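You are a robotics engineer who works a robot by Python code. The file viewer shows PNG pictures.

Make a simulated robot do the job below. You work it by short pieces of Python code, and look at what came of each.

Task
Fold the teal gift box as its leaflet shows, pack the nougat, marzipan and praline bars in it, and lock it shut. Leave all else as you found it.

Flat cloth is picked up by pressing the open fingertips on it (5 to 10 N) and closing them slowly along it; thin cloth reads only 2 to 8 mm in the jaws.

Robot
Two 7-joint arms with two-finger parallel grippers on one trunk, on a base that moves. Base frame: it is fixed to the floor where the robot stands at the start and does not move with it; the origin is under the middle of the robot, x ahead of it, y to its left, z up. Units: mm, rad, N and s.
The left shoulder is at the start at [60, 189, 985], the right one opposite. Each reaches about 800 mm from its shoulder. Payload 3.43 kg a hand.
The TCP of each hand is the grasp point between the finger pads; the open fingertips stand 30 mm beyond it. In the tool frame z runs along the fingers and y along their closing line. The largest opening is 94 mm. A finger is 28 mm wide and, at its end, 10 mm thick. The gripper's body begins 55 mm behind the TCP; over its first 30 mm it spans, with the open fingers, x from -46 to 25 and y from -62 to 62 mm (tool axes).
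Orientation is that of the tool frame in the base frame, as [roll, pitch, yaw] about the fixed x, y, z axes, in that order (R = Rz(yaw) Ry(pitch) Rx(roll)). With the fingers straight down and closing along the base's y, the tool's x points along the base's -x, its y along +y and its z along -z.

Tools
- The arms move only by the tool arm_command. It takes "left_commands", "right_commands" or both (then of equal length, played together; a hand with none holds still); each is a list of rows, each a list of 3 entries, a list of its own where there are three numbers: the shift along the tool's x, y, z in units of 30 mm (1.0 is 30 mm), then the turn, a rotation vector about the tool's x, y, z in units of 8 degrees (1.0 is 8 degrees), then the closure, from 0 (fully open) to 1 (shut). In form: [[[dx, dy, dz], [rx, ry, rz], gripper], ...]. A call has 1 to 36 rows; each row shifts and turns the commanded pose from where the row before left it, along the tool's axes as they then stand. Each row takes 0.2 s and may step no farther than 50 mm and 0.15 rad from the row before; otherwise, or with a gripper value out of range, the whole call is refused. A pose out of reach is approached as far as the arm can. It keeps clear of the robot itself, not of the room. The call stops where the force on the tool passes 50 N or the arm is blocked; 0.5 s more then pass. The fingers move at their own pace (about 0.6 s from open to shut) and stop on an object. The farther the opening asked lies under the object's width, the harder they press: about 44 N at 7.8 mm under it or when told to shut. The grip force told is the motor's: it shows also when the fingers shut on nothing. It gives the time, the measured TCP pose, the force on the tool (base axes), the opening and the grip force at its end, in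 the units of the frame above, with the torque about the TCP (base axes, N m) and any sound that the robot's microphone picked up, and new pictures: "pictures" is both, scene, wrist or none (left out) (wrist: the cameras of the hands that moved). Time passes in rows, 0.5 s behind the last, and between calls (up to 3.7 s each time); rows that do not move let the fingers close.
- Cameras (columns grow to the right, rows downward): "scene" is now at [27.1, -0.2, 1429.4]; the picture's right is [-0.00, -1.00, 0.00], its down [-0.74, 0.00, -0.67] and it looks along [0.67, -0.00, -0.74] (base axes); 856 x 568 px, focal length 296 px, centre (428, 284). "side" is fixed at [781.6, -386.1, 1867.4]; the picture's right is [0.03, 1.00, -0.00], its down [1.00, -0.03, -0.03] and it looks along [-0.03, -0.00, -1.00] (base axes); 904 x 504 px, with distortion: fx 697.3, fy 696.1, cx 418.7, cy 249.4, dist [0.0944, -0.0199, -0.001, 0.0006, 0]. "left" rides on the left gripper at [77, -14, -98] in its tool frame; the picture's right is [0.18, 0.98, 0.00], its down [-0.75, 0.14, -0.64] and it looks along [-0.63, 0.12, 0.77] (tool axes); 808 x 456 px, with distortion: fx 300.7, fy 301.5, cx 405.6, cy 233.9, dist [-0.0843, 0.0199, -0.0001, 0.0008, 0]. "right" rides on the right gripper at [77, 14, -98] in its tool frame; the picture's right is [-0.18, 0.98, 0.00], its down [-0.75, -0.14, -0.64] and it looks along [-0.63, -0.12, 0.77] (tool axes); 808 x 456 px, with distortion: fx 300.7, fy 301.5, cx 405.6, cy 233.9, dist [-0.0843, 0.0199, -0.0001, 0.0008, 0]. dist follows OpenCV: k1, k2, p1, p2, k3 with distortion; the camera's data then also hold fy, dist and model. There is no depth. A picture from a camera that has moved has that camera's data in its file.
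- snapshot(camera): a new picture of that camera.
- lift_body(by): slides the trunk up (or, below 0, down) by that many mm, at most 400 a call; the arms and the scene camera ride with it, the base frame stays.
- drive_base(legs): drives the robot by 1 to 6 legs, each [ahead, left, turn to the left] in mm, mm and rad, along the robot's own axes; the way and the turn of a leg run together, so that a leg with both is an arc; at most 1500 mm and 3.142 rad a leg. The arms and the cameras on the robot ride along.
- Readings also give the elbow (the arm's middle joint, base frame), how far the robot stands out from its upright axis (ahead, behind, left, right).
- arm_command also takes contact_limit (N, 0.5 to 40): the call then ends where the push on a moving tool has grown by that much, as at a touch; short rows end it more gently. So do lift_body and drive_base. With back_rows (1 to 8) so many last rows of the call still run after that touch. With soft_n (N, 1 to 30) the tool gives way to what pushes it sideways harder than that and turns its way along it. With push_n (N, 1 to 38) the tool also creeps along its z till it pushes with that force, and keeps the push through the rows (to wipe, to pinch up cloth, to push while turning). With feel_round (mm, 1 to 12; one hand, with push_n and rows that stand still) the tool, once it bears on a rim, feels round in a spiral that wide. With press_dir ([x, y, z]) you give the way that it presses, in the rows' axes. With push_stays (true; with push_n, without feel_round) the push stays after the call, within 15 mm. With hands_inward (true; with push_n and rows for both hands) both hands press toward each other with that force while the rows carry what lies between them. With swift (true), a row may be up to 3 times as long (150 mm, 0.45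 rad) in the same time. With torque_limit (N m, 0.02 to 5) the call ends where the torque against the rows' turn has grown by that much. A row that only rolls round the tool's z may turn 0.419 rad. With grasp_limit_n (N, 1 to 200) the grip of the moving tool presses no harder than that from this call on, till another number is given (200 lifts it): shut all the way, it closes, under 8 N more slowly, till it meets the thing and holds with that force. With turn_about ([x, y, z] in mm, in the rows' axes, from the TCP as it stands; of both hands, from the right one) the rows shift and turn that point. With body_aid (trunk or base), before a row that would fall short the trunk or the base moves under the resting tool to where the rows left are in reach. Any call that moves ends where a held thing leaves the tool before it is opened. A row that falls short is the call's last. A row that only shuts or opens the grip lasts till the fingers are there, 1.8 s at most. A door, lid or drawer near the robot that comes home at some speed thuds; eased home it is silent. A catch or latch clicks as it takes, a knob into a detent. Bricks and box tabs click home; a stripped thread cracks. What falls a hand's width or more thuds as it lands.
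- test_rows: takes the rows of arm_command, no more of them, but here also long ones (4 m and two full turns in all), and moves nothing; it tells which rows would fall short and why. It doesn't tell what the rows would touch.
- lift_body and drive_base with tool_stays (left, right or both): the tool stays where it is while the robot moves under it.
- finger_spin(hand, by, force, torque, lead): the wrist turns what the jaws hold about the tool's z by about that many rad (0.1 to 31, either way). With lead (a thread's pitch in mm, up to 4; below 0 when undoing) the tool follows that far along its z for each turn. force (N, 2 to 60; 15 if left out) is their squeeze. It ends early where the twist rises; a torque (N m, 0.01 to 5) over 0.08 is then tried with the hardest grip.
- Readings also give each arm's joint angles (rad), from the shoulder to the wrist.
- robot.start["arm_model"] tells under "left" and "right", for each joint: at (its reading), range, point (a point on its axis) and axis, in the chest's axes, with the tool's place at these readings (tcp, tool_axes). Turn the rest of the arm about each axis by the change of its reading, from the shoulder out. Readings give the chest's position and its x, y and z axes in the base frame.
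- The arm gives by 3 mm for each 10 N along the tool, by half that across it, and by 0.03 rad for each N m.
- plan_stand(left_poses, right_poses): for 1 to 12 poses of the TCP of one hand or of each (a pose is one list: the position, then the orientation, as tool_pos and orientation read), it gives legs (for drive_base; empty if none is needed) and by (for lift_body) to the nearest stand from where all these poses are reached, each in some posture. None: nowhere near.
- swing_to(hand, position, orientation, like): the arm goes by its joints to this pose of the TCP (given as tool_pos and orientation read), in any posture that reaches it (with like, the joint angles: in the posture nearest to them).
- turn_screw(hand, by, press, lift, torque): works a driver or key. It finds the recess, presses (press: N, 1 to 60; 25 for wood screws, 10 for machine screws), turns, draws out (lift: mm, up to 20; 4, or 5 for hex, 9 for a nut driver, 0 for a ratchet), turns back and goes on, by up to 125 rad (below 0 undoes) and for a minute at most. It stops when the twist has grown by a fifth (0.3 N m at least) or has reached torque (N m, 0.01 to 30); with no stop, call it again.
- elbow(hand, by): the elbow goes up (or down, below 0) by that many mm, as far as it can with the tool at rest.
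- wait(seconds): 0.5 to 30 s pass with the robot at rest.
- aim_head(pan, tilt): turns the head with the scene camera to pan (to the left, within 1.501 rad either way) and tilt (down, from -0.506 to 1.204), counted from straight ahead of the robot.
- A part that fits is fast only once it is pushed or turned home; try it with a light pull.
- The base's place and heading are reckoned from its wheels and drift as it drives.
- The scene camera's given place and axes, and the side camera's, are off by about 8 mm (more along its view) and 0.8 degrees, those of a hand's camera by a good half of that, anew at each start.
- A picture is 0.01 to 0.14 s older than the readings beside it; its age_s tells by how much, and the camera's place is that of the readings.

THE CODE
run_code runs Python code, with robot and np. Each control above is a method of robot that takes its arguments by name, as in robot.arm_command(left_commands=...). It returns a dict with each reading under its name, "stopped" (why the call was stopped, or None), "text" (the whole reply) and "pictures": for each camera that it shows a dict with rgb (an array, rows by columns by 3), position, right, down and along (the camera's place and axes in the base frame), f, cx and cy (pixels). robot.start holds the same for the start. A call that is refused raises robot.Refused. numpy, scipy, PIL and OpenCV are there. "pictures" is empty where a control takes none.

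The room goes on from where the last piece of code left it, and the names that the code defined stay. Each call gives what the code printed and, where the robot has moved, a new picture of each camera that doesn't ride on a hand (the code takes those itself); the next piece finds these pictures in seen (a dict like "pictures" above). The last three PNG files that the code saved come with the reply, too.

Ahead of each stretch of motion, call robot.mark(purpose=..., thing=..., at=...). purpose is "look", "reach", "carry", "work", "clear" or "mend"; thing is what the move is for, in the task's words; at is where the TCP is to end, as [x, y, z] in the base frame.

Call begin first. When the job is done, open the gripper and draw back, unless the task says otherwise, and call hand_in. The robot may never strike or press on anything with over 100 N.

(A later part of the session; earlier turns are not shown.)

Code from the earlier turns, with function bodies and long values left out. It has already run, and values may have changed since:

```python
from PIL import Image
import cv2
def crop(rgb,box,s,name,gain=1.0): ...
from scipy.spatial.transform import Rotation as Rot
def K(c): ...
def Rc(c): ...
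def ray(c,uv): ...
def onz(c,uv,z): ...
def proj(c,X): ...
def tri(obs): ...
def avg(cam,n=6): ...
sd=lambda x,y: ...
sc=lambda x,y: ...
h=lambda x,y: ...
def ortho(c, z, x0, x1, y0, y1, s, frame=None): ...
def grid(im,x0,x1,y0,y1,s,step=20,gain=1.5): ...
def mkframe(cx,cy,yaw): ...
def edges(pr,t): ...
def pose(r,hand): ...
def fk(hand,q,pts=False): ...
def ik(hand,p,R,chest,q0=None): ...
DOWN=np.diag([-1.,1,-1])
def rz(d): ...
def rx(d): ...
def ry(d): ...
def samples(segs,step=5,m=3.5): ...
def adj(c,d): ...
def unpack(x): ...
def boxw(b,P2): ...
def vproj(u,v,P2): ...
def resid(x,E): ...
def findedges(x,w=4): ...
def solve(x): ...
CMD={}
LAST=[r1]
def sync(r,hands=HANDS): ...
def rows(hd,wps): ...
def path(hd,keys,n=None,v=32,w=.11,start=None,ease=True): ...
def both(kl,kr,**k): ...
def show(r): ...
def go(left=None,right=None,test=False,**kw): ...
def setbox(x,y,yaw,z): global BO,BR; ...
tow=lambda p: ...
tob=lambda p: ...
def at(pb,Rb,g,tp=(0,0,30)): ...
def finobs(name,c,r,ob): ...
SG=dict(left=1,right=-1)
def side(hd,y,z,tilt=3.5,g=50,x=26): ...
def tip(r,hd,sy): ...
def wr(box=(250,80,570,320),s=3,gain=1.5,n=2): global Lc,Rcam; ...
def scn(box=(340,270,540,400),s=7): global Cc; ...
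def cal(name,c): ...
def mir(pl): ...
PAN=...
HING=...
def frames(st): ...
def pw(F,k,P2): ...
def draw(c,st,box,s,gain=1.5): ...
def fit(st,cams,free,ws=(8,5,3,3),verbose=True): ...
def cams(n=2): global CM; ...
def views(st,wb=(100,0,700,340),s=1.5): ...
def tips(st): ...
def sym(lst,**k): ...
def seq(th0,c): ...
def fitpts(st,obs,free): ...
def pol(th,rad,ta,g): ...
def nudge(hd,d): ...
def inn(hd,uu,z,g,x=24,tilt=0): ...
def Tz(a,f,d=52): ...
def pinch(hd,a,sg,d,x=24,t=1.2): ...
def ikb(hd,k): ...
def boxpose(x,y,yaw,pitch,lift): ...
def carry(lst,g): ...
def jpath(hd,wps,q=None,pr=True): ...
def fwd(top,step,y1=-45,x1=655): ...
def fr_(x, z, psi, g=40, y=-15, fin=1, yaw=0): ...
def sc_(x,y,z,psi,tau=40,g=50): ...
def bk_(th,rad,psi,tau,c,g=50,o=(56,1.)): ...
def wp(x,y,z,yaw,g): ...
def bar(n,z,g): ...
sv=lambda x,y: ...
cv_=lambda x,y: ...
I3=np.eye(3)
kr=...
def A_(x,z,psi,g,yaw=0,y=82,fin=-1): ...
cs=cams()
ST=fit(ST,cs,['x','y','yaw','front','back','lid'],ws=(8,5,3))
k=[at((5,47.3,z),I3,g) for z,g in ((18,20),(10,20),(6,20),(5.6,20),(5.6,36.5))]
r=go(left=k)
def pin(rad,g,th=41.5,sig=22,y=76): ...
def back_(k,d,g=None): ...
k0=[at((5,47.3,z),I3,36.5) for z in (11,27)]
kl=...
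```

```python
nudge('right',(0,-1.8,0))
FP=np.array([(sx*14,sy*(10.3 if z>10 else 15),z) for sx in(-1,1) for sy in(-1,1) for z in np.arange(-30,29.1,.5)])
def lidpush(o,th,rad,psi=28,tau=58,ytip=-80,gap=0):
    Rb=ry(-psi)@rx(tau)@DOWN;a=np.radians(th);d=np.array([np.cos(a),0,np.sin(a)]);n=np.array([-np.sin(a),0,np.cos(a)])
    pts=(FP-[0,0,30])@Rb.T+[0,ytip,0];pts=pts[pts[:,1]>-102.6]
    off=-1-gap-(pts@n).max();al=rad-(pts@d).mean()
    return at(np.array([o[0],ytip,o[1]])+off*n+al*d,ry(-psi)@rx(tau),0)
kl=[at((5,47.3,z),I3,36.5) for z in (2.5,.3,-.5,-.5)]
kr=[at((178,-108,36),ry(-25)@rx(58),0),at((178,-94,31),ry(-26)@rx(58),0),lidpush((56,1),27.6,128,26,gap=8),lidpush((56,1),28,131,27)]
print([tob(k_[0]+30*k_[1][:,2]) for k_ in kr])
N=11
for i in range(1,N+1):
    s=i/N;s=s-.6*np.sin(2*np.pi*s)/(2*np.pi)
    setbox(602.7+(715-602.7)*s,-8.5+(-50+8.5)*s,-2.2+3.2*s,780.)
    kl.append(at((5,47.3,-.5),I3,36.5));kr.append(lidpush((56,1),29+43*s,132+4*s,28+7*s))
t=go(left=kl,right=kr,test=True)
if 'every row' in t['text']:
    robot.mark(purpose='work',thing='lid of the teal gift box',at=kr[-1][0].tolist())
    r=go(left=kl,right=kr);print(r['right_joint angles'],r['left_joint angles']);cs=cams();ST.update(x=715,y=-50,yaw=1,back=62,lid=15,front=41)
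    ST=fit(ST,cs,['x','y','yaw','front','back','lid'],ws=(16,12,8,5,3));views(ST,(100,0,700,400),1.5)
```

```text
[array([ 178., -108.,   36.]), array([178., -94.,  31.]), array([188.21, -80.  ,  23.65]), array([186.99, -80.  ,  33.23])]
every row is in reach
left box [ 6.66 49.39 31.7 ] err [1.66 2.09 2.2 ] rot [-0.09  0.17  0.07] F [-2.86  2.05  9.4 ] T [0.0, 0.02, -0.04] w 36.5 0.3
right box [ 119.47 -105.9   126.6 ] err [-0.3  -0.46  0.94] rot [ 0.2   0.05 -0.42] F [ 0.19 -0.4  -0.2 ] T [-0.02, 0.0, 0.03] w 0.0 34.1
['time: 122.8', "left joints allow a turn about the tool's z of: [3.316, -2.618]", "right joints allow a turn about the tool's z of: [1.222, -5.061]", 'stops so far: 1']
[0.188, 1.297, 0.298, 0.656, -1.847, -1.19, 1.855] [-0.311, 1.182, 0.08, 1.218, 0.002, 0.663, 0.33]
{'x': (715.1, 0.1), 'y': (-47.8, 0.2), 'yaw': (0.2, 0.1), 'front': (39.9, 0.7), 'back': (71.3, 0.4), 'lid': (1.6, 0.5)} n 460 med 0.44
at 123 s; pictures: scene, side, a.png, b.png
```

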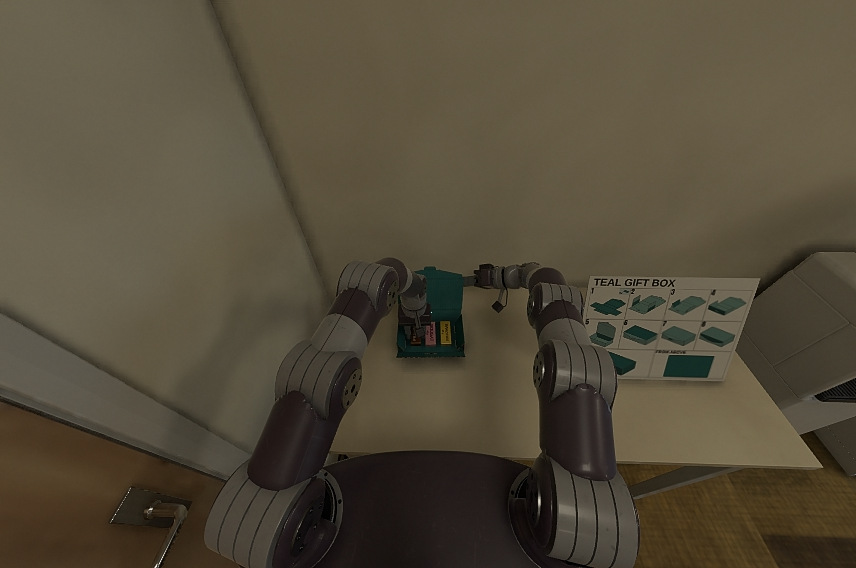

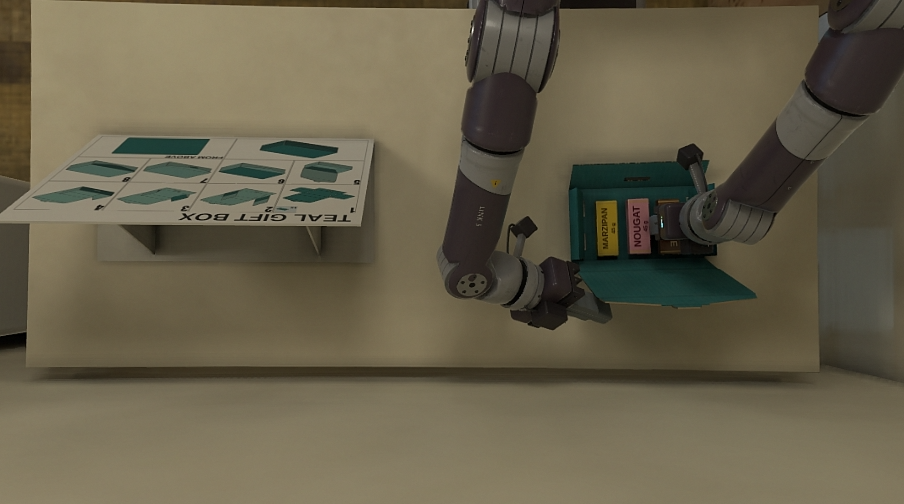

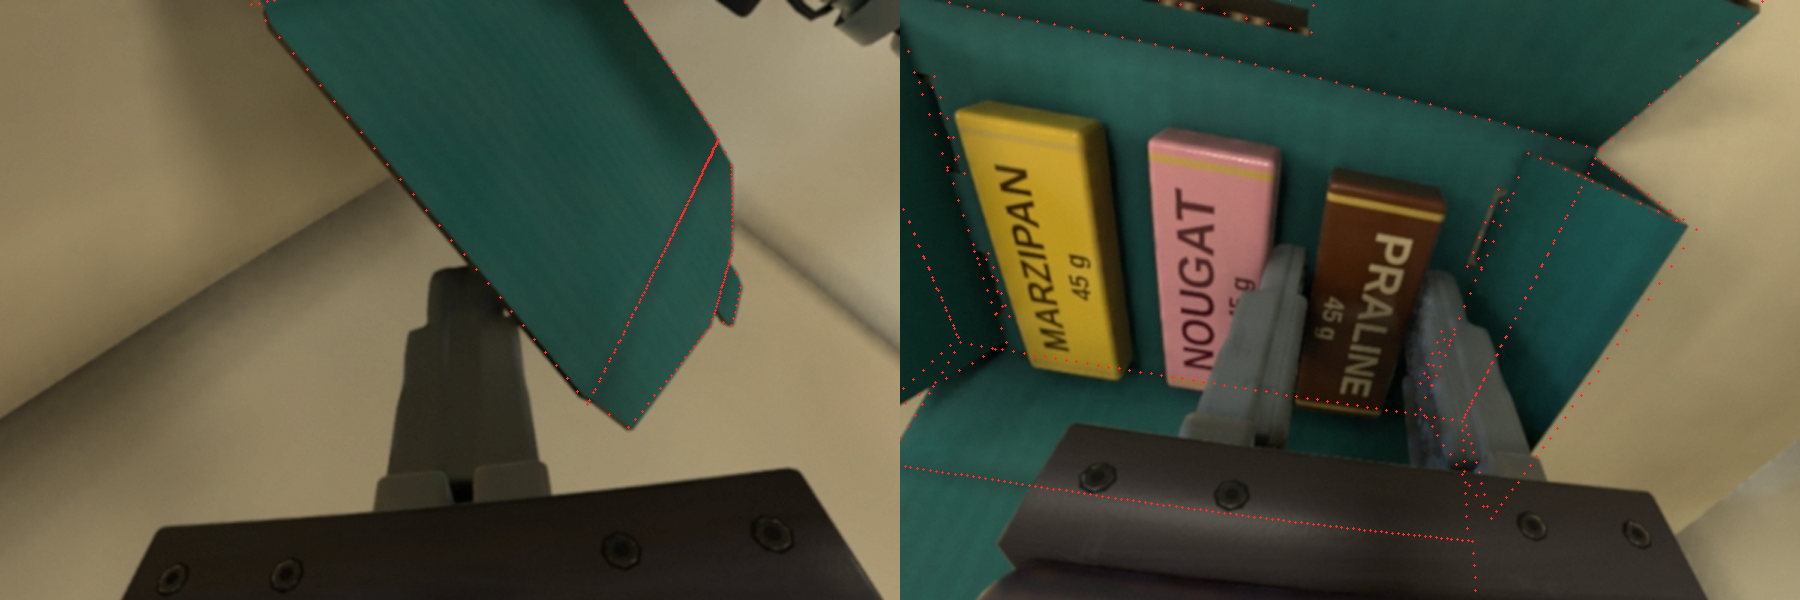

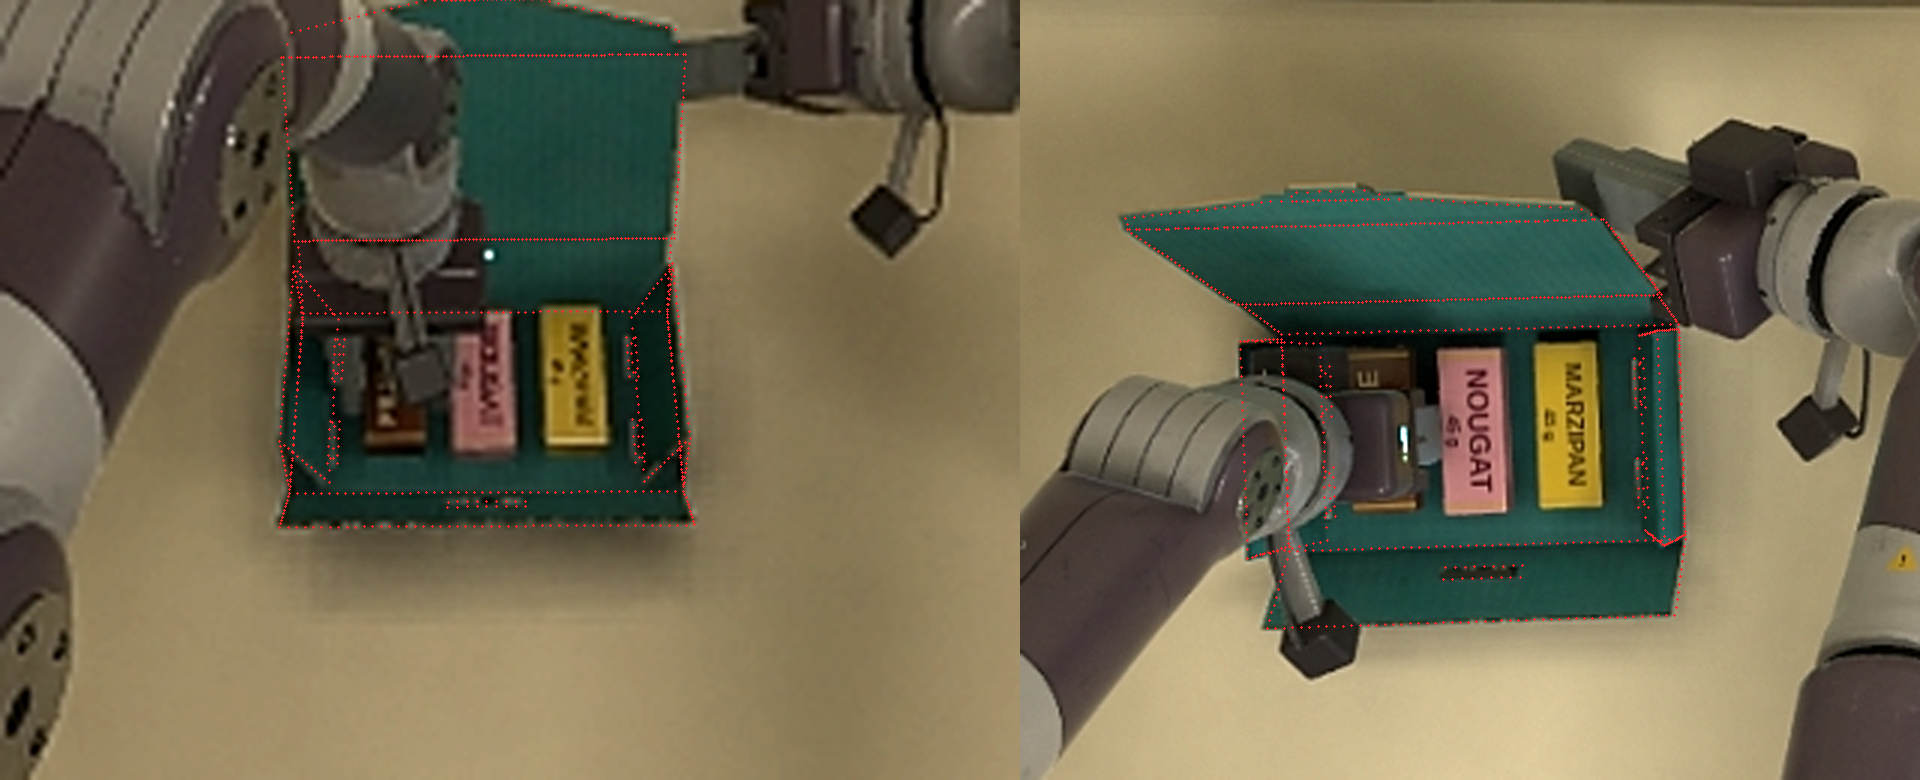

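```python
k0=[at((5.5,48,z),I3,36.5) for z in (4,12,28)]
setbox(715.1,-48.2,.4,780.)
kl=k0+path('left',[at((0,50,62),rz(-8),34),at((-45,72,72),ry(-16)@rx(-4)@rz(-40),30),at((-88,86,58),ry(-37)@rx(-12)@rz(-78),26),back_(pin(28,20),26)],start=k0[-1],w=.115)+[back_(pin(28,20),12),back_(pin(28,20),3),pin(28,20)]
t=go(left=kl,test=True)
if 'every row' in t['text']:
    robot.mark(purpose='reach',thing='front wall of the teal gift box',at=kl[-1][0].tolist())
    r=go(left=kl);print(r['right_joint angles'],r['left_joint angles']);cs=cams()
    ST=fit(ST,cs,['x','y','yaw','front','back','lid'],ws=(12,8,5,3));views(ST,(100,0,700,400),1.5)
```

```text
left hand would fall short: row 16, 17, 18, 19, 20, 21, 22 (row 16: joint 3, 5 at its end (1 is at the shoulder); short by 5.0 mm and 0.07 rad; another posture of the arm reaches the last pose; with body_aid the robot looks for a place from which the rows are in reach)
at 123 s; pictures: scene, side
```

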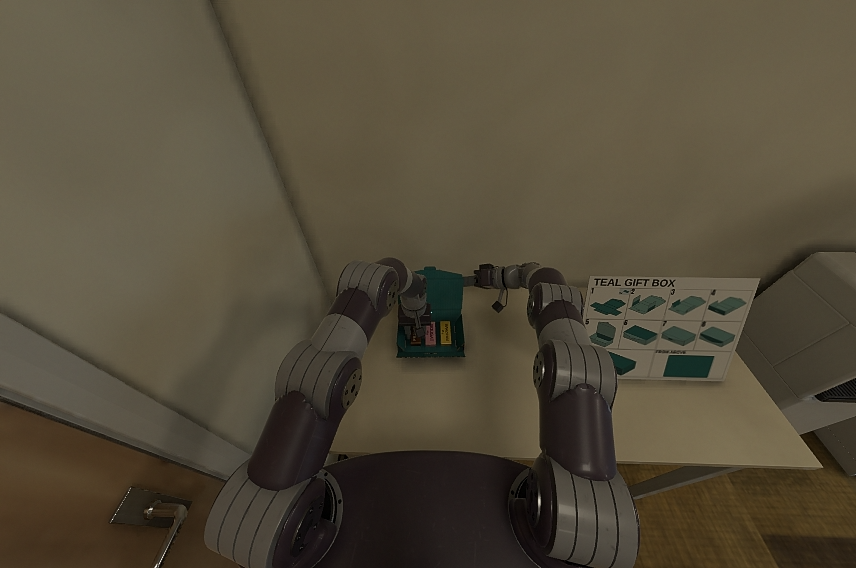

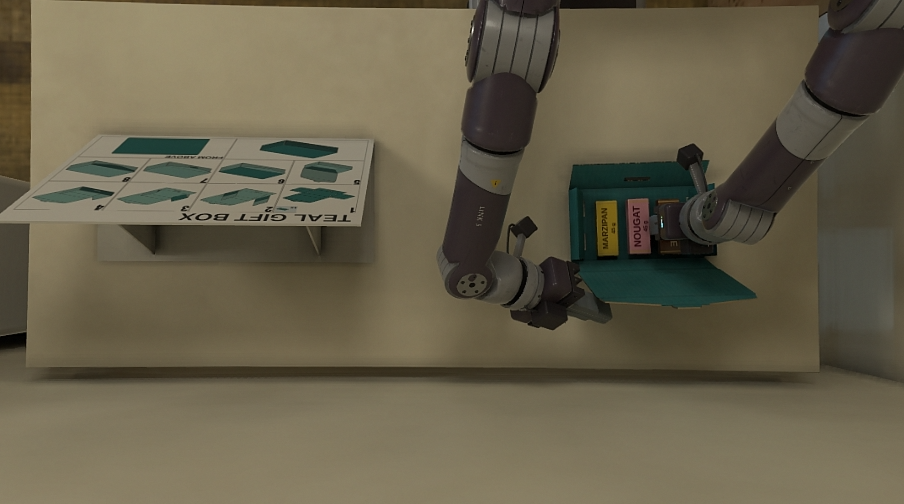

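```python
def inplane(hd,pb,psi,roll,g):
    p=tow(pb);sh=np.array(LAST[0]['chest position'])+[59.3,SG[hd]*188.8,0];yw=np.degrees(np.arctan2(*(p-sh)[1::-1]))
    R=rz(yw)@ry(-psi)@rz(roll-yw)@DOWN;return (p-30*R[:,2],R,g)
kl=k0+[inplane('left',*a) for a in [((4,49,50),0,-2,36),((-2,52,64),3,-8,34),((-14,58,71),7,-14,33),((-27,64,73),11,-20,32),((-40,70,73),15,-26,30),((-52,74,72),19,-32,30),((-62,78,70),23,-38,28),((-70,80,68),27,-44,28),((-76,82,66),31,-50,26)]]
kl+=path('left',[back_(pin(28,20),26)],start=kl[-1],w=.125,ease=False)+[back_(pin(28,20),12),back_(pin(28,20),3),pin(28,20)]
t=go(left=kl,test=True)
if 'every row' in t['text']:
    robot.mark(purpose='reach',thing='front wall of the teal gift box',at=kl[-1][0].tolist())
    r=go(left=kl);print(r['right_joint angles'],r['left_joint angles']);cs=cams()
    ST=fit(ST,cs,['x','y','yaw','front','back','lid'],ws=(12,8,5,3));views(ST,(100,0,700,400),1.5)
```

```text
every row is in reach
left box [-97.79  87.98  37.1 ] err [ 0.02  0.75 -0.78] rot [-0.31 -0.01  0.26] F [-0.59  1.4   3.2 ] T [0.08, 0.0, 0.02] w 21.3 0.0
right box [ 120.56 -106.24  126.7 ] err [-0.19 -0.26  1.04] rot [ 0.2   0.05 -0.31] F [-0.2 -0.2 -0.5] T [0.0, 0.02, 0.02] w 0.0 34.6
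['time: 127.7', "left joints allow a turn about the tool's z of: [1.571, -4.363]", 'stops so far: 1']
[0.188, 1.295, 0.3, 0.658, -1.847, -1.19, 1.854] [-0.162, 0.794, 0.766, 1.855, -0.274, -1.176, -1.34]
{'x': (715.8, 0.4), 'y': (-46.9, 0.1), 'yaw': (0.8, 0.1), 'front': (37.5, 1.3), 'back': (70.0, 0.7), 'lid': (3.3, 0.9)} n 582 med 0.22
at 128 s; pictures: scene, side, a.png, b.png
```

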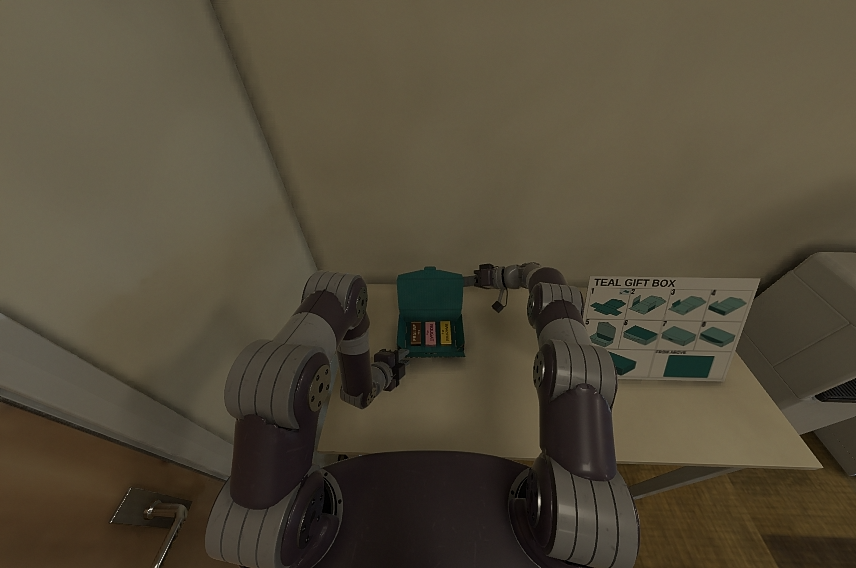

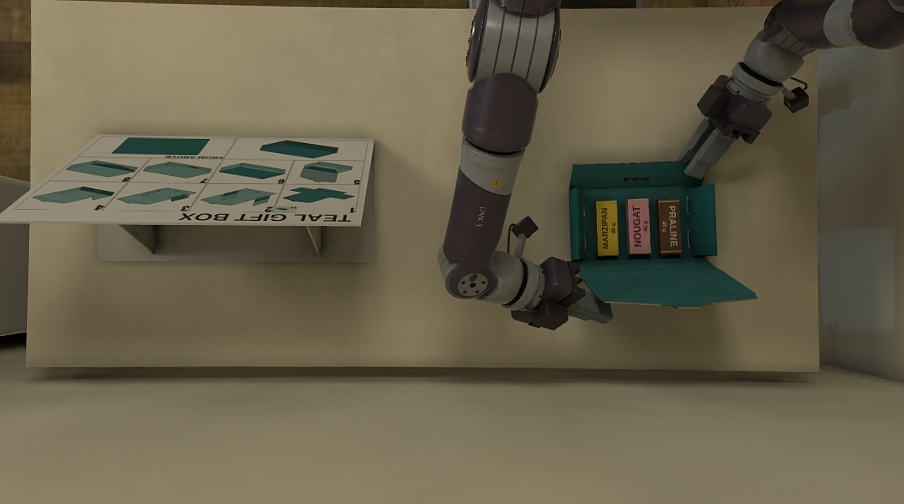

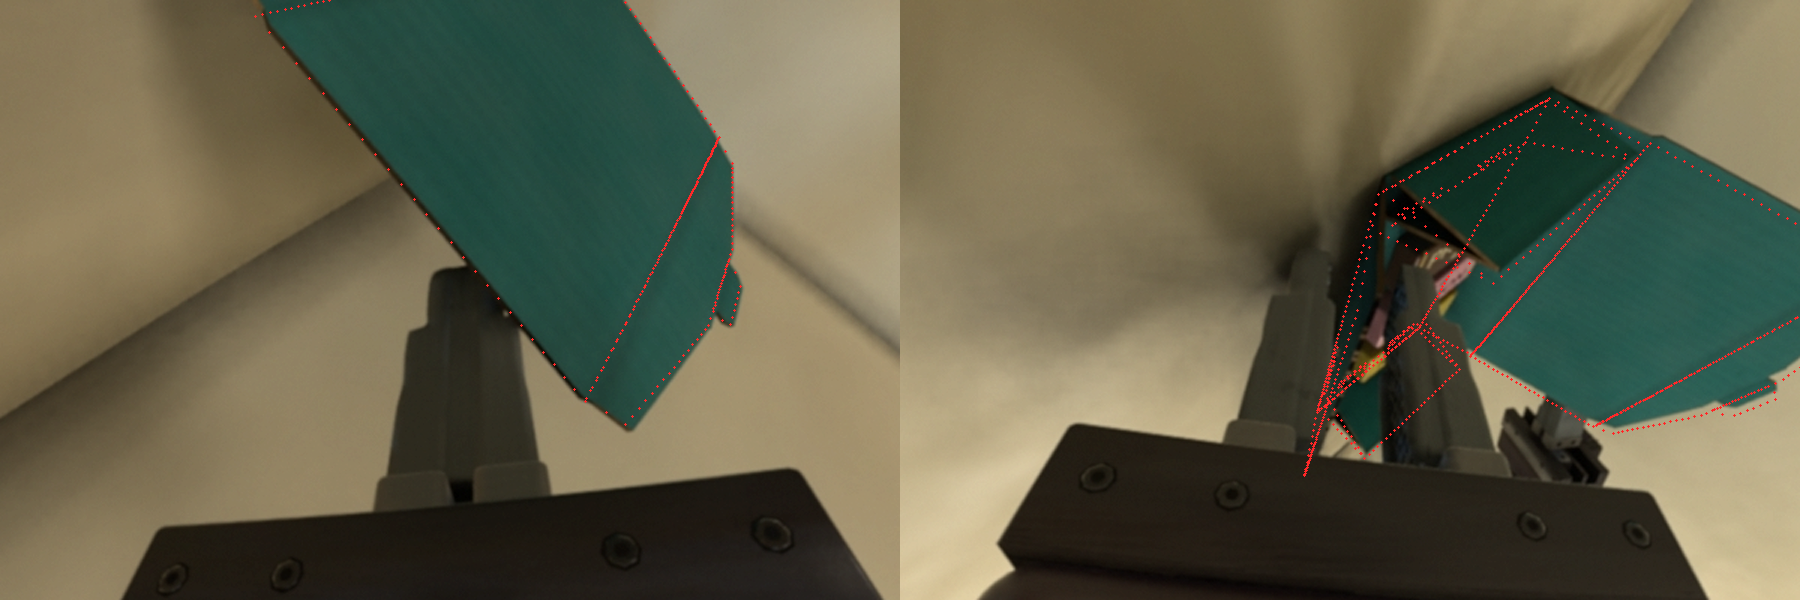

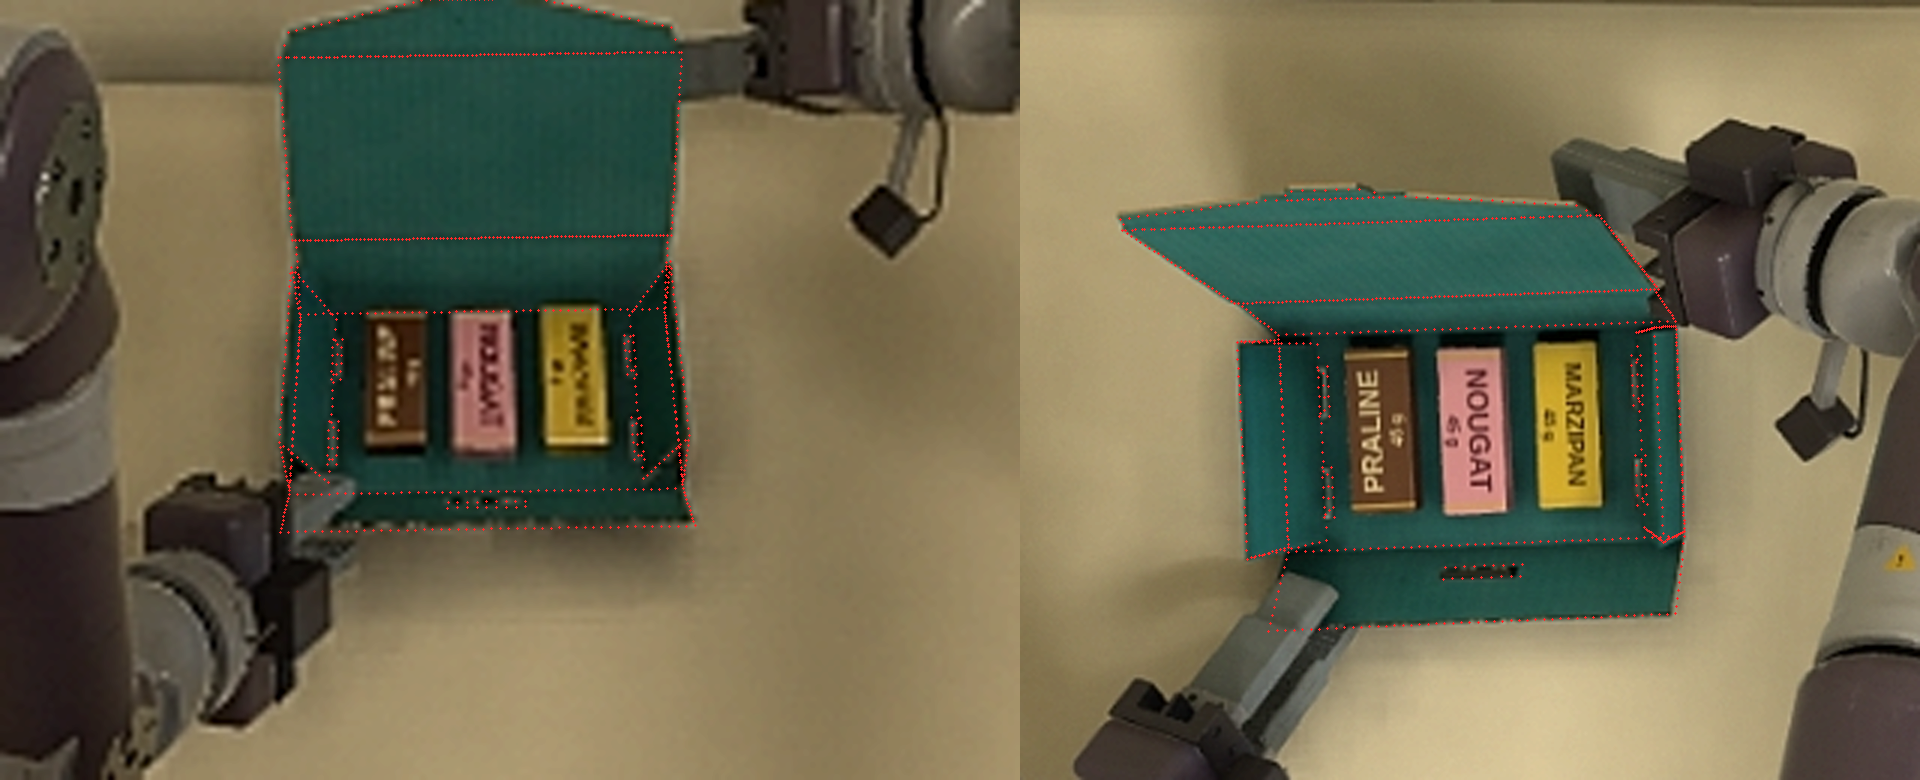

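```python
setbox(715.4,-47.8,.4,780.)
kl=[pin(28.5,0),pin(28.5,0)];kr=[CMD['right']]*2
lst=[((56,.9),77,135,0),((56,.9),84,134,0),((56,.9),90,133,0)]+[((55.5,48.9),th,rad,0) for th,rad in [(100,83),(111,80),(122,77),(133,74.5),(144,72),(154,70),(163,69),(171,68.5),(177,68.5)]]+[((55.5,48.9),180,69,-.5),((55.5,48.9),180,69,-1.5),((55.5,48.9),180,69,-1.5),((55.5,48.9),180,69,-1.5)]
for i,(o,th,rad,gap) in enumerate(lst):
    s=min(1,(i+1)/10);s=s-np.sin(2*np.pi*s)/(2*np.pi)
    setbox(715.4+(748-715.4)*s,-47.8+(-58+47.8)*s,.4+2.6*s,780.)
    kl.append(pin(28.5,0));kr.append(lidpush(o,th,rad,35-5*s,58-6*s,-80+4*s,gap))
t=go(left=kl,right=kr,test=True)
if 'every row' in t['text']:
    robot.mark(purpose='work',thing='lid of the teal gift box',at=kr[-1][0].tolist())
    r=go(left=kl[:2])
    r=go(left=kl[2:],right=kr[2:]);print(r['right_joint angles'],r['left_joint angles']);cs=cams();ST.update(x=748,y=-58,yaw=3,back=88,lid=91,front=41)
    ST=fit(ST,cs,['x','y','yaw','front','back','lid','flap'],ws=(12,8,5,3));views(ST,(100,0,700,400),1.5)
```

```text
every row is in reach
left box [-124.01  102.43   37.9 ] err [ 2.13 -1.06 -0.32] rot [ 0.07 -0.13  0.14] F [-0.06 -1.1   3.7 ] T [0.06, -0.15, -0.07] w 0.7 44.6
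right box [  83.65 -100.62  126.3 ] err [ 0.17 -0.77  0.64] rot [ 0.2   0.05 -0.42] F [0.9  0.05 0.1 ] T [0.01, -0.01, 0.03] w 0.0 33.9
['time: 129.3', "left joints allow a turn about the tool's z of: [1.571, -4.363]", 'stops so far: 1']
left box [-98.06  87.45  36.8 ] err [ 0.12  0.21 -1.42] rot [ 0.17  0.03 -0.15] F [-0.66  0.74  3.1 ] T [0.22, -0.1, -0.02] w 0.7 44.2
right box [-14.78 -98.66  78.2 ] err [-0.04  0.98  0.31] rot [ 0.1   0.1  -0.39] F [-0.05  0.9   1.  ] T [0.03, 0.0, -0.02] w 0.0 34.4
['time: 132.6', "left joints allow a turn about the tool's z of: [1.745, -4.189]", "right joints allow a turn about the tool's z of: [1.571, -4.887]", 'stops so far: 1']
[0.215, 0.932, 0.668, 1.019, -1.785, -1.037, 1.55] [-0.225, 0.819, 0.682, 1.817, -0.194, -1.084, -1.297]
{'x': (748.1, 0.4), 'y': (-58.3, 0.2), 'yaw': (2.7, 0.1), 'front': (33.9, 1.5), 'back': (93.3, 0.6), 'lid': (83.7, 0.6), 'flap': (0.8, 4.6)} n 386 med 0.2
at 133 s; pictures: scene, side, a.png, b.png
```

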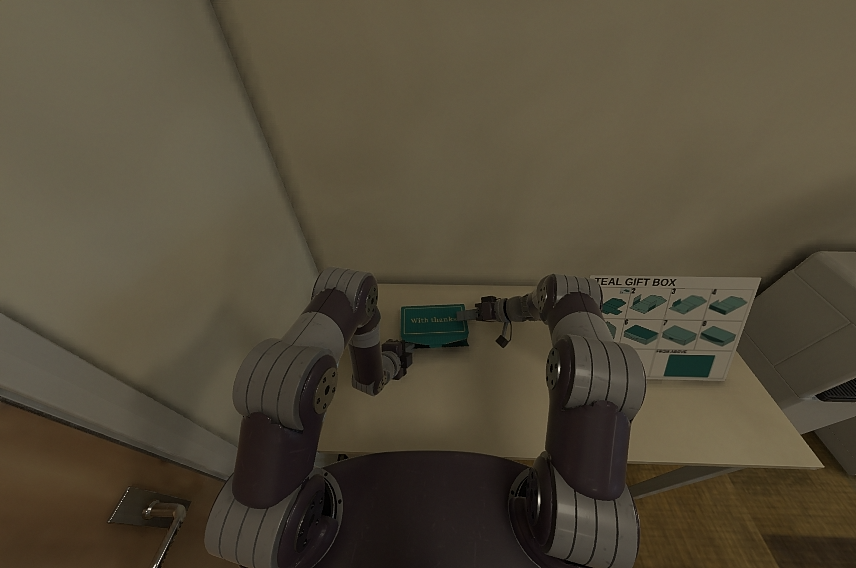

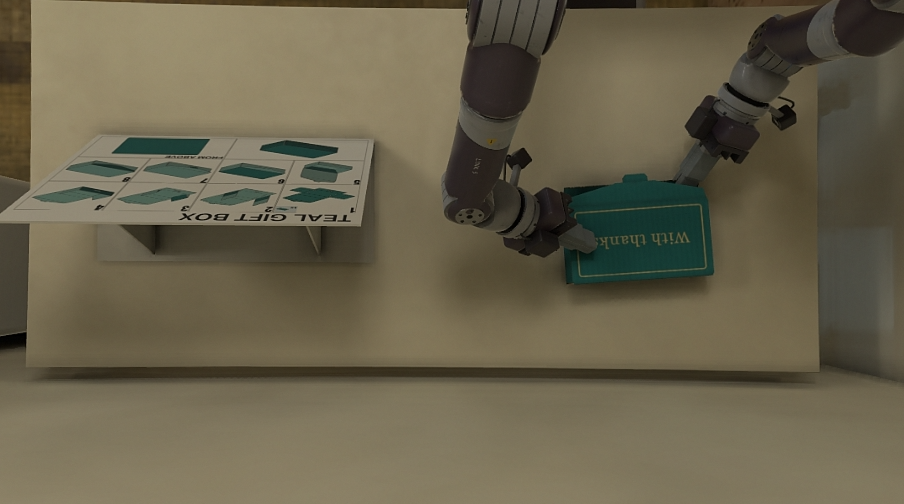

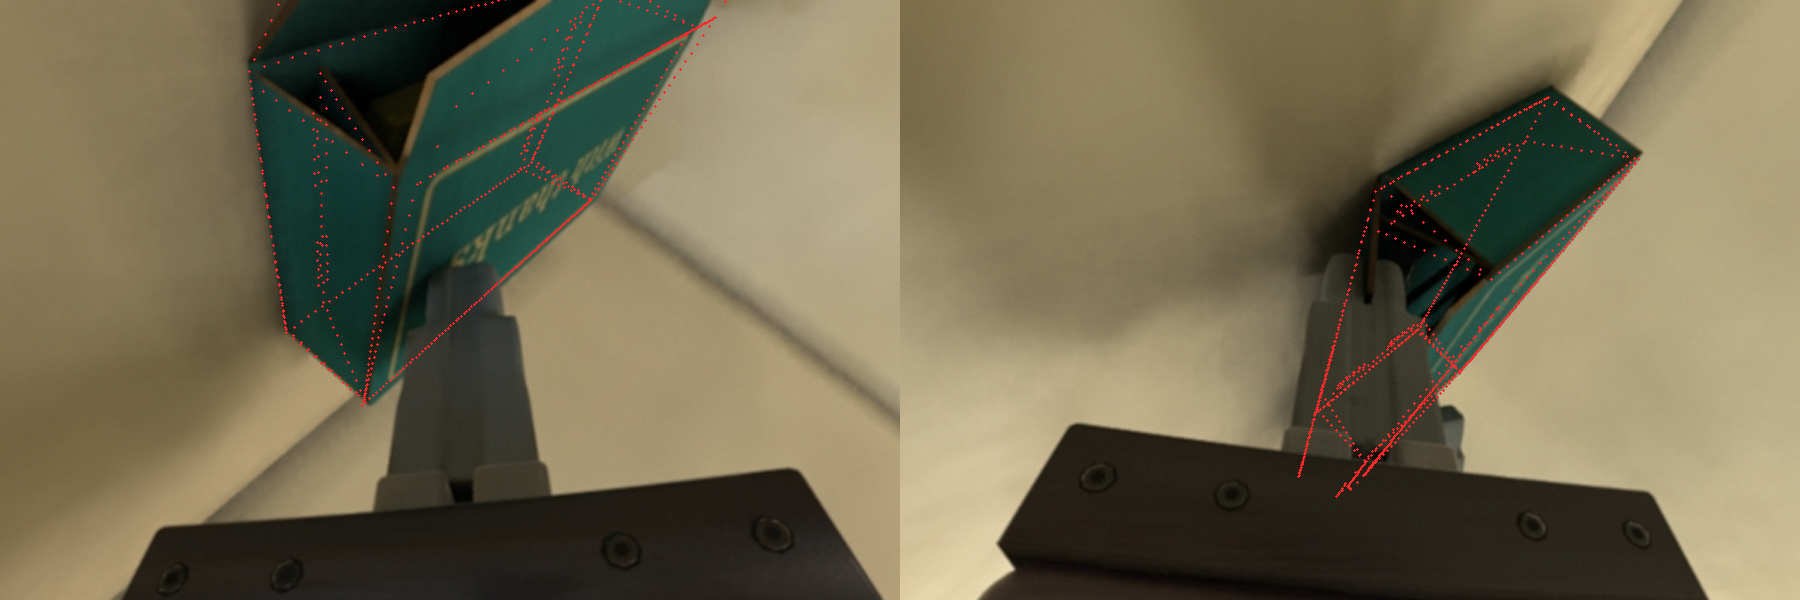

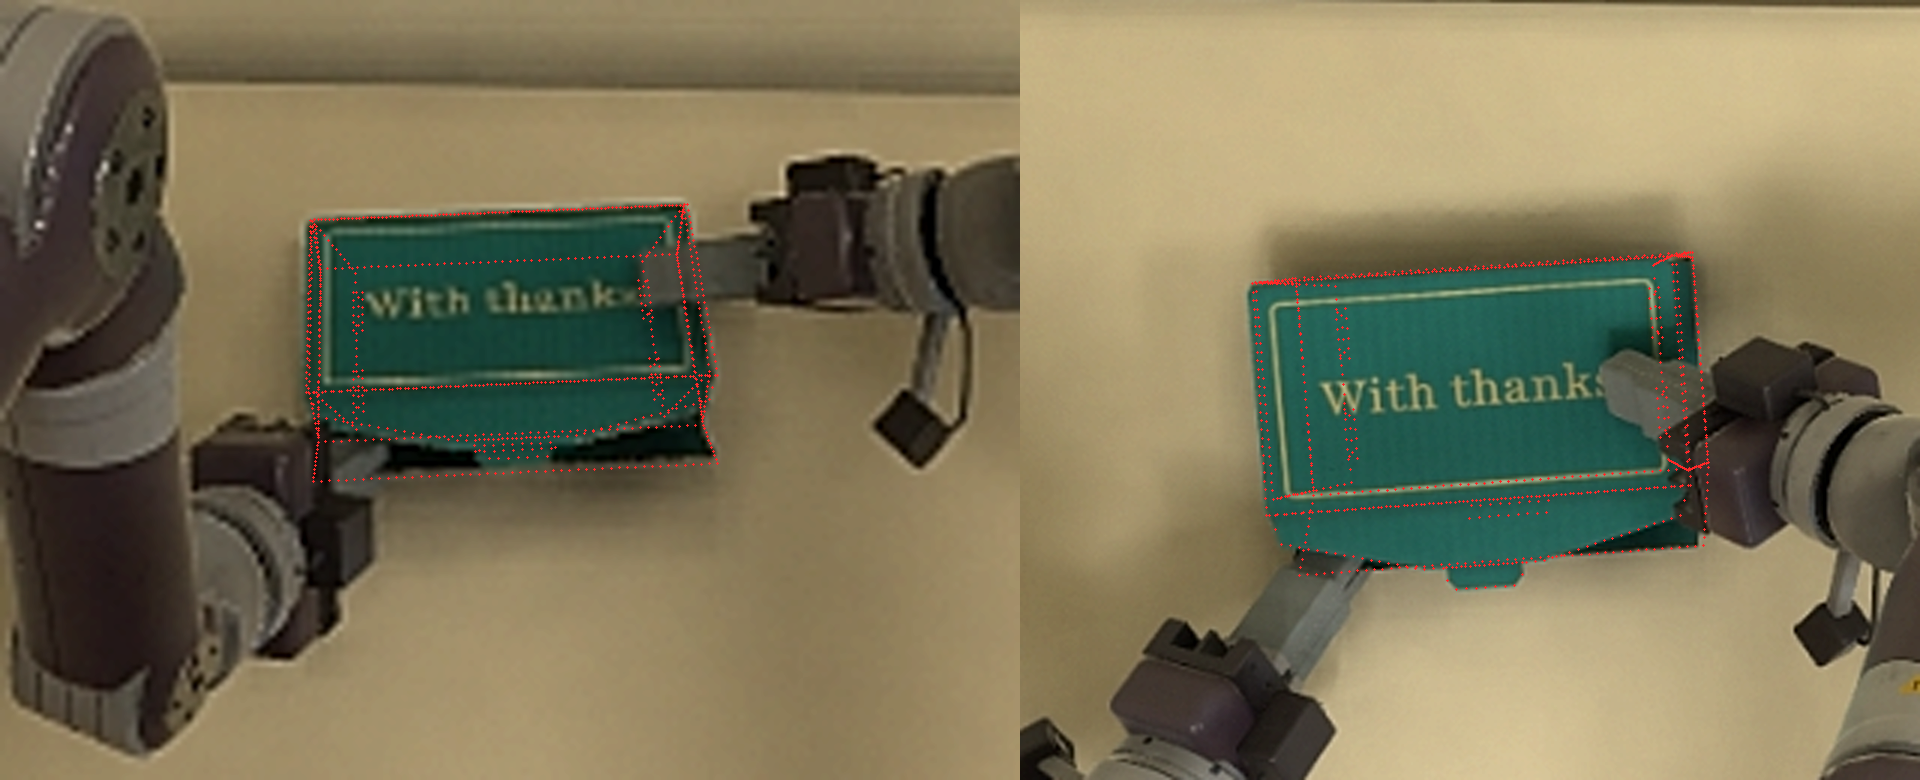

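```python
p,R,g=CMD['right'];kr=[(p-[0,0,d],R,0) for d in (2,4,6,7,7,7)]
robot.mark(purpose='work',thing='lid of the teal gift box',at=kr[-1][0].tolist())
r=go(right=kr)
kl0=[pin(29,13),pin(34,14),pin(48,16),pin(62,26)]
setbox(748,-58.3,2.8,780.)
def U_(x,z,psi,g=37,y=73.5): return A_(x,z,psi,g,20,y,1)
kl=kl0+[U_(-97,57,50),U_(-92,55,50),U_(-80,54,50),U_(-67,53.5,49),U_(-56,53.5,46),U_(-47,53.5,43),U_(-42,53,42),U_(-41,51,42),U_(-41,48.5,42),U_(-41,47,43),U_(-41,47,43),U_(-41,47,43)]
t=go(left=kl,test=True)
print([round(np.degrees(Rot.from_matrix(a[1].T@b[1]).magnitude()),1) for a,b in zip(kl,kl[1:])])
```

```text
left box [-98.17  87.26  36.8 ] err [ 0.01  0.02 -1.42] rot [ 0.19 -0.15 -0.05] F [ 0.13 -1.41  2.3 ] T [0.31, -0.12, 0.01] w 0.7 43.6
right box [-15.65 -99.82  76.8 ] err [-0.9  -0.18  5.91] rot [ 0.66 -0.28 -0.24] F [-1.71  1.79 12.9 ] T [0.31, 0.05, 0.05] w 0.0 34.2
['time: 133.9', "right joints allow a turn about the tool's z of: [1.571, -4.887]", 'stops so far: 1']
every row is in reach
[np.float64(0.0), np.float64(0.0), np.float64(0.0), np.float64(14.8), np.float64(0.0), np.float64(0.0), np.float64(1.0), np.float64(3.0), np.float64(3.0), np.float64(1.0), np.float64(0.0), np.float64(0.0), np.float64(1.0), np.float64(0.0), np.float64(0.0)]
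at 134 s; pictures: scene, side
```

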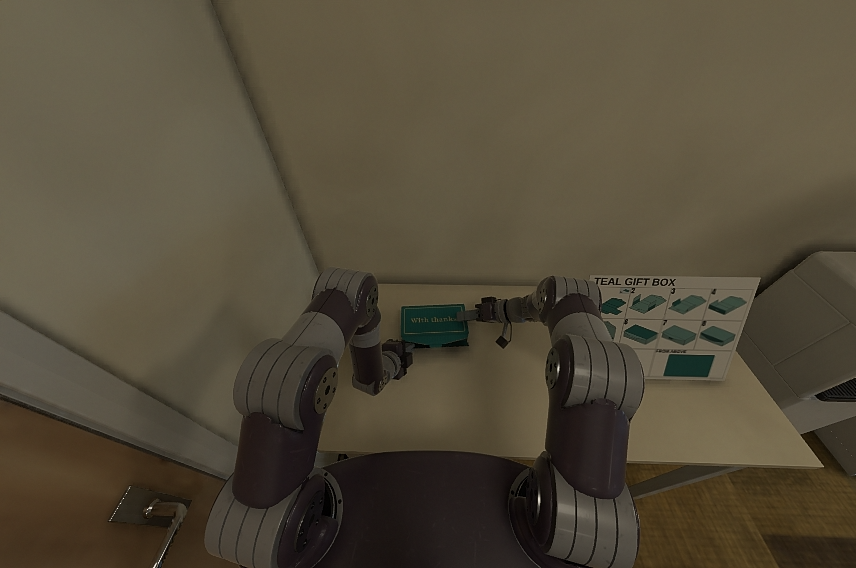

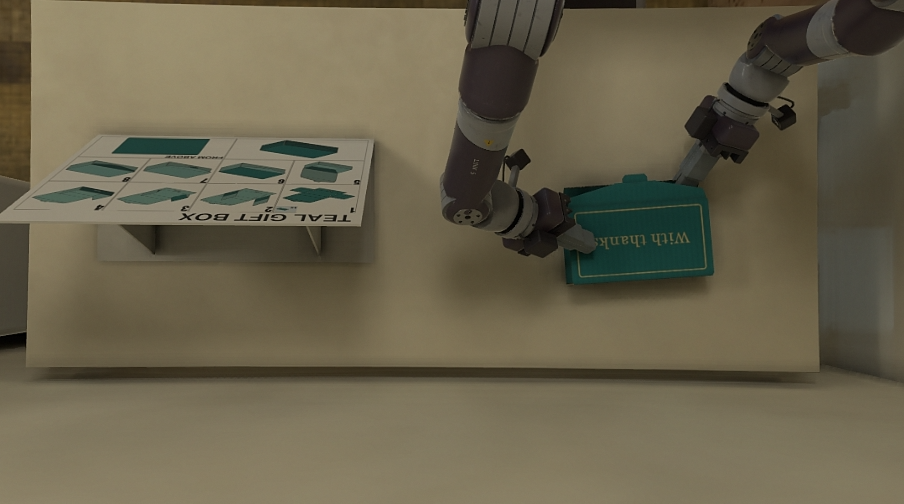

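```python
cs=cams(4);ST.update(front=41)
ST=fit(ST,[CM['right'],CM['scene'],CM['side']],['x','y','yaw','front','back','lid','flap'],ws=(5,3))
F=frames(ST);print([tob(pw(F,k_,p_)[0]) for k_,p_ in (('lid',(104,0)),('lid',(218,0)),('tab',(250,0)),('tab',(261,0)))])
a=cv2.resize(CM['right']['rgb'][0:290,250:470],None,fx=4,fy=4,interpolation=cv2.INTER_CUBIC);b=cv2.resize(CM['left']['rgb'][0:290,380:610],None,fx=4,fy=4,interpolation=cv2.INTER_CUBIC)
Image.fromarray(np.clip(np.hstack([a,b])*2.0,0,255).astype(np.uint8)).save('c.png')
```

```text
{'x': (748.4, 0.5), 'y': (-58.3, 0.2), 'yaw': (2.6, 0.2), 'front': (33.7, 1.8), 'back': (93.3, 0.7), 'lid': (83.5, 0.7), 'flap': (2.2, 4.6)} n 291 med 0.27
[array([53.56, -0.15, 49.12]), array([-60.26,   0.19,  55.49]), array([-92.25,   0.29,  56.06]), array([-103.25,    0.33,   56.26])]
at 134 s; pictures: c.png
```

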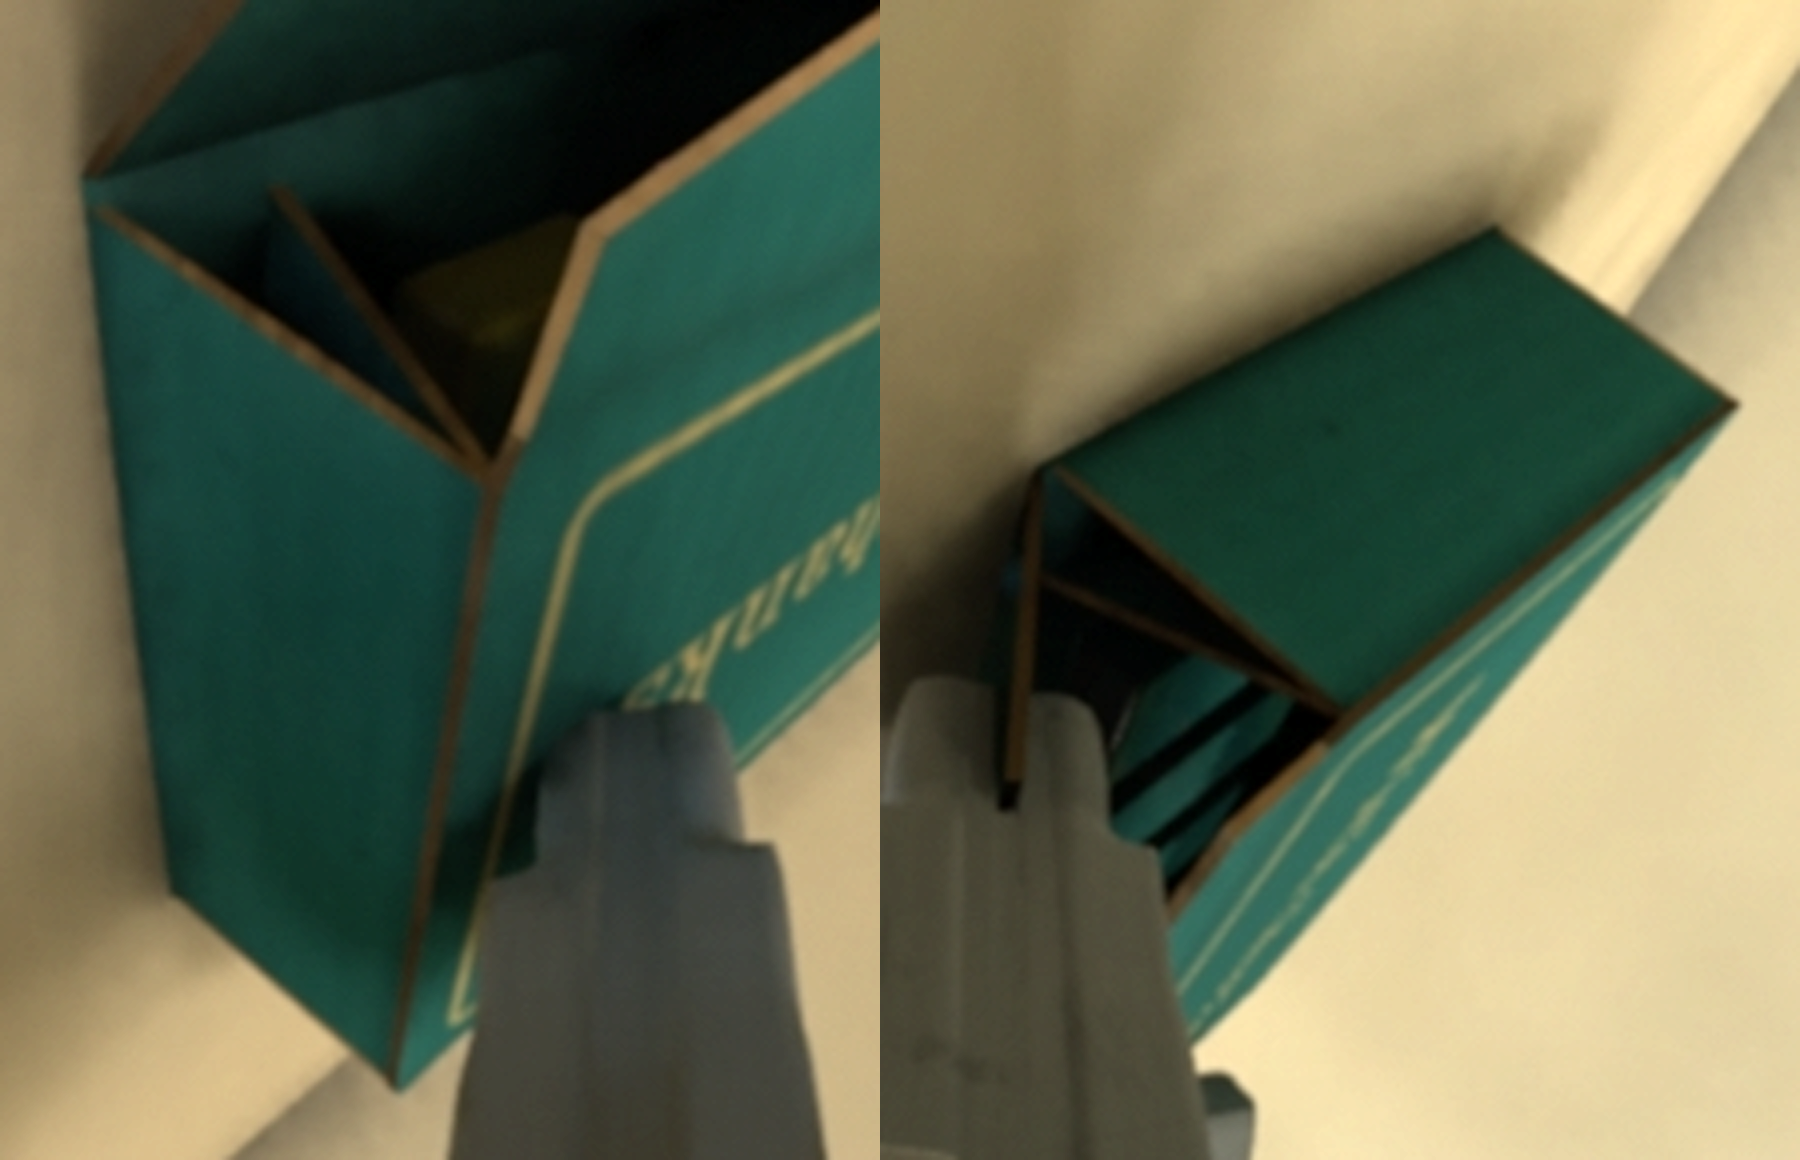

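```python
cs=cams(2);views(ST,(0,0,808,456),1.2)
print(PAN if isinstance(PAN,dict) else None);print(HING)
```

```text
{'base': [(-56, -100.7), (-56, 100.7), (56, 100.7), (56, -100.7)], 'oL': [(-53.5, 100.7), (-53.5, 147.25), (53.5, 147.25), (53.5, 100.7)], 'iL': [(-53.5, 147.25), (-50.7, 196.6), (-37, 196.6), (-35.5, 199.25), (-16.5, 199.25), (-15, 196.6), (15, 196.6), (16.5, 199.25), (35.5, 199.25), (37, 196.6), (50.7, 196.6), (53.5, 147.25)], 'front': [(-101.75, -100.7), (-101.75, 100.7), (-56, 100.7), (-56, -100.7)], 'back': [(56, -100.7), (56, 100.7), (104, 100.7), (104, -100.7)], 'lid': [(104, -102.6), (104, 102.6), (218, 102.6), (218, -102.6)], 'flap': [(218, -101.5), (218, 101.5), (232.5, 96.5), (250, 29), (250, -29), (232.5, -96.5)], 'tab': [(250, -18.2), (250, 18.2), (256, 18.2), (261, 14), (261, -14), (256, -18.2)], 'oR': [(53.5, -100.7), (53.5, -147.25), (-53.5, -147.25), (-53.5, -100.7)], 'iR': [(53.5, -147.25), (50.7, -196.6), (37, -196.6), (35.5, -199.25), (16.5, -199.25), (15, -196.6), (-15, -196.6), (-16.5, -199.25), (-35.5, -199.25), (-37, -196.6), (-50.7, -196.6), (-53.5, -147.25)]}
{'oL': ('base', (0, 100.7), (1, 0, 0)), 'iL': ('oL', (0, 147.25), (1, 0, 0)), 'oR': ('base', (0, -100.7), (-1, 0, 0)), 'iR': ('oR', (0, -147.25), (-1, 0, 0)), 'front': ('base', (-56, 0), (0, 1, 0)), 'back': ('base', (56, 0), (0, -1, 0)), 'lid': ('back', (104, 0), (0, -1, 0)), 'flap': ('lid', (218, 0), (0, -1, 0)), 'tab': ('flap', (250, 0), (0, -1, 0))}
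at 134 s; pictures: a.png, b.png
```

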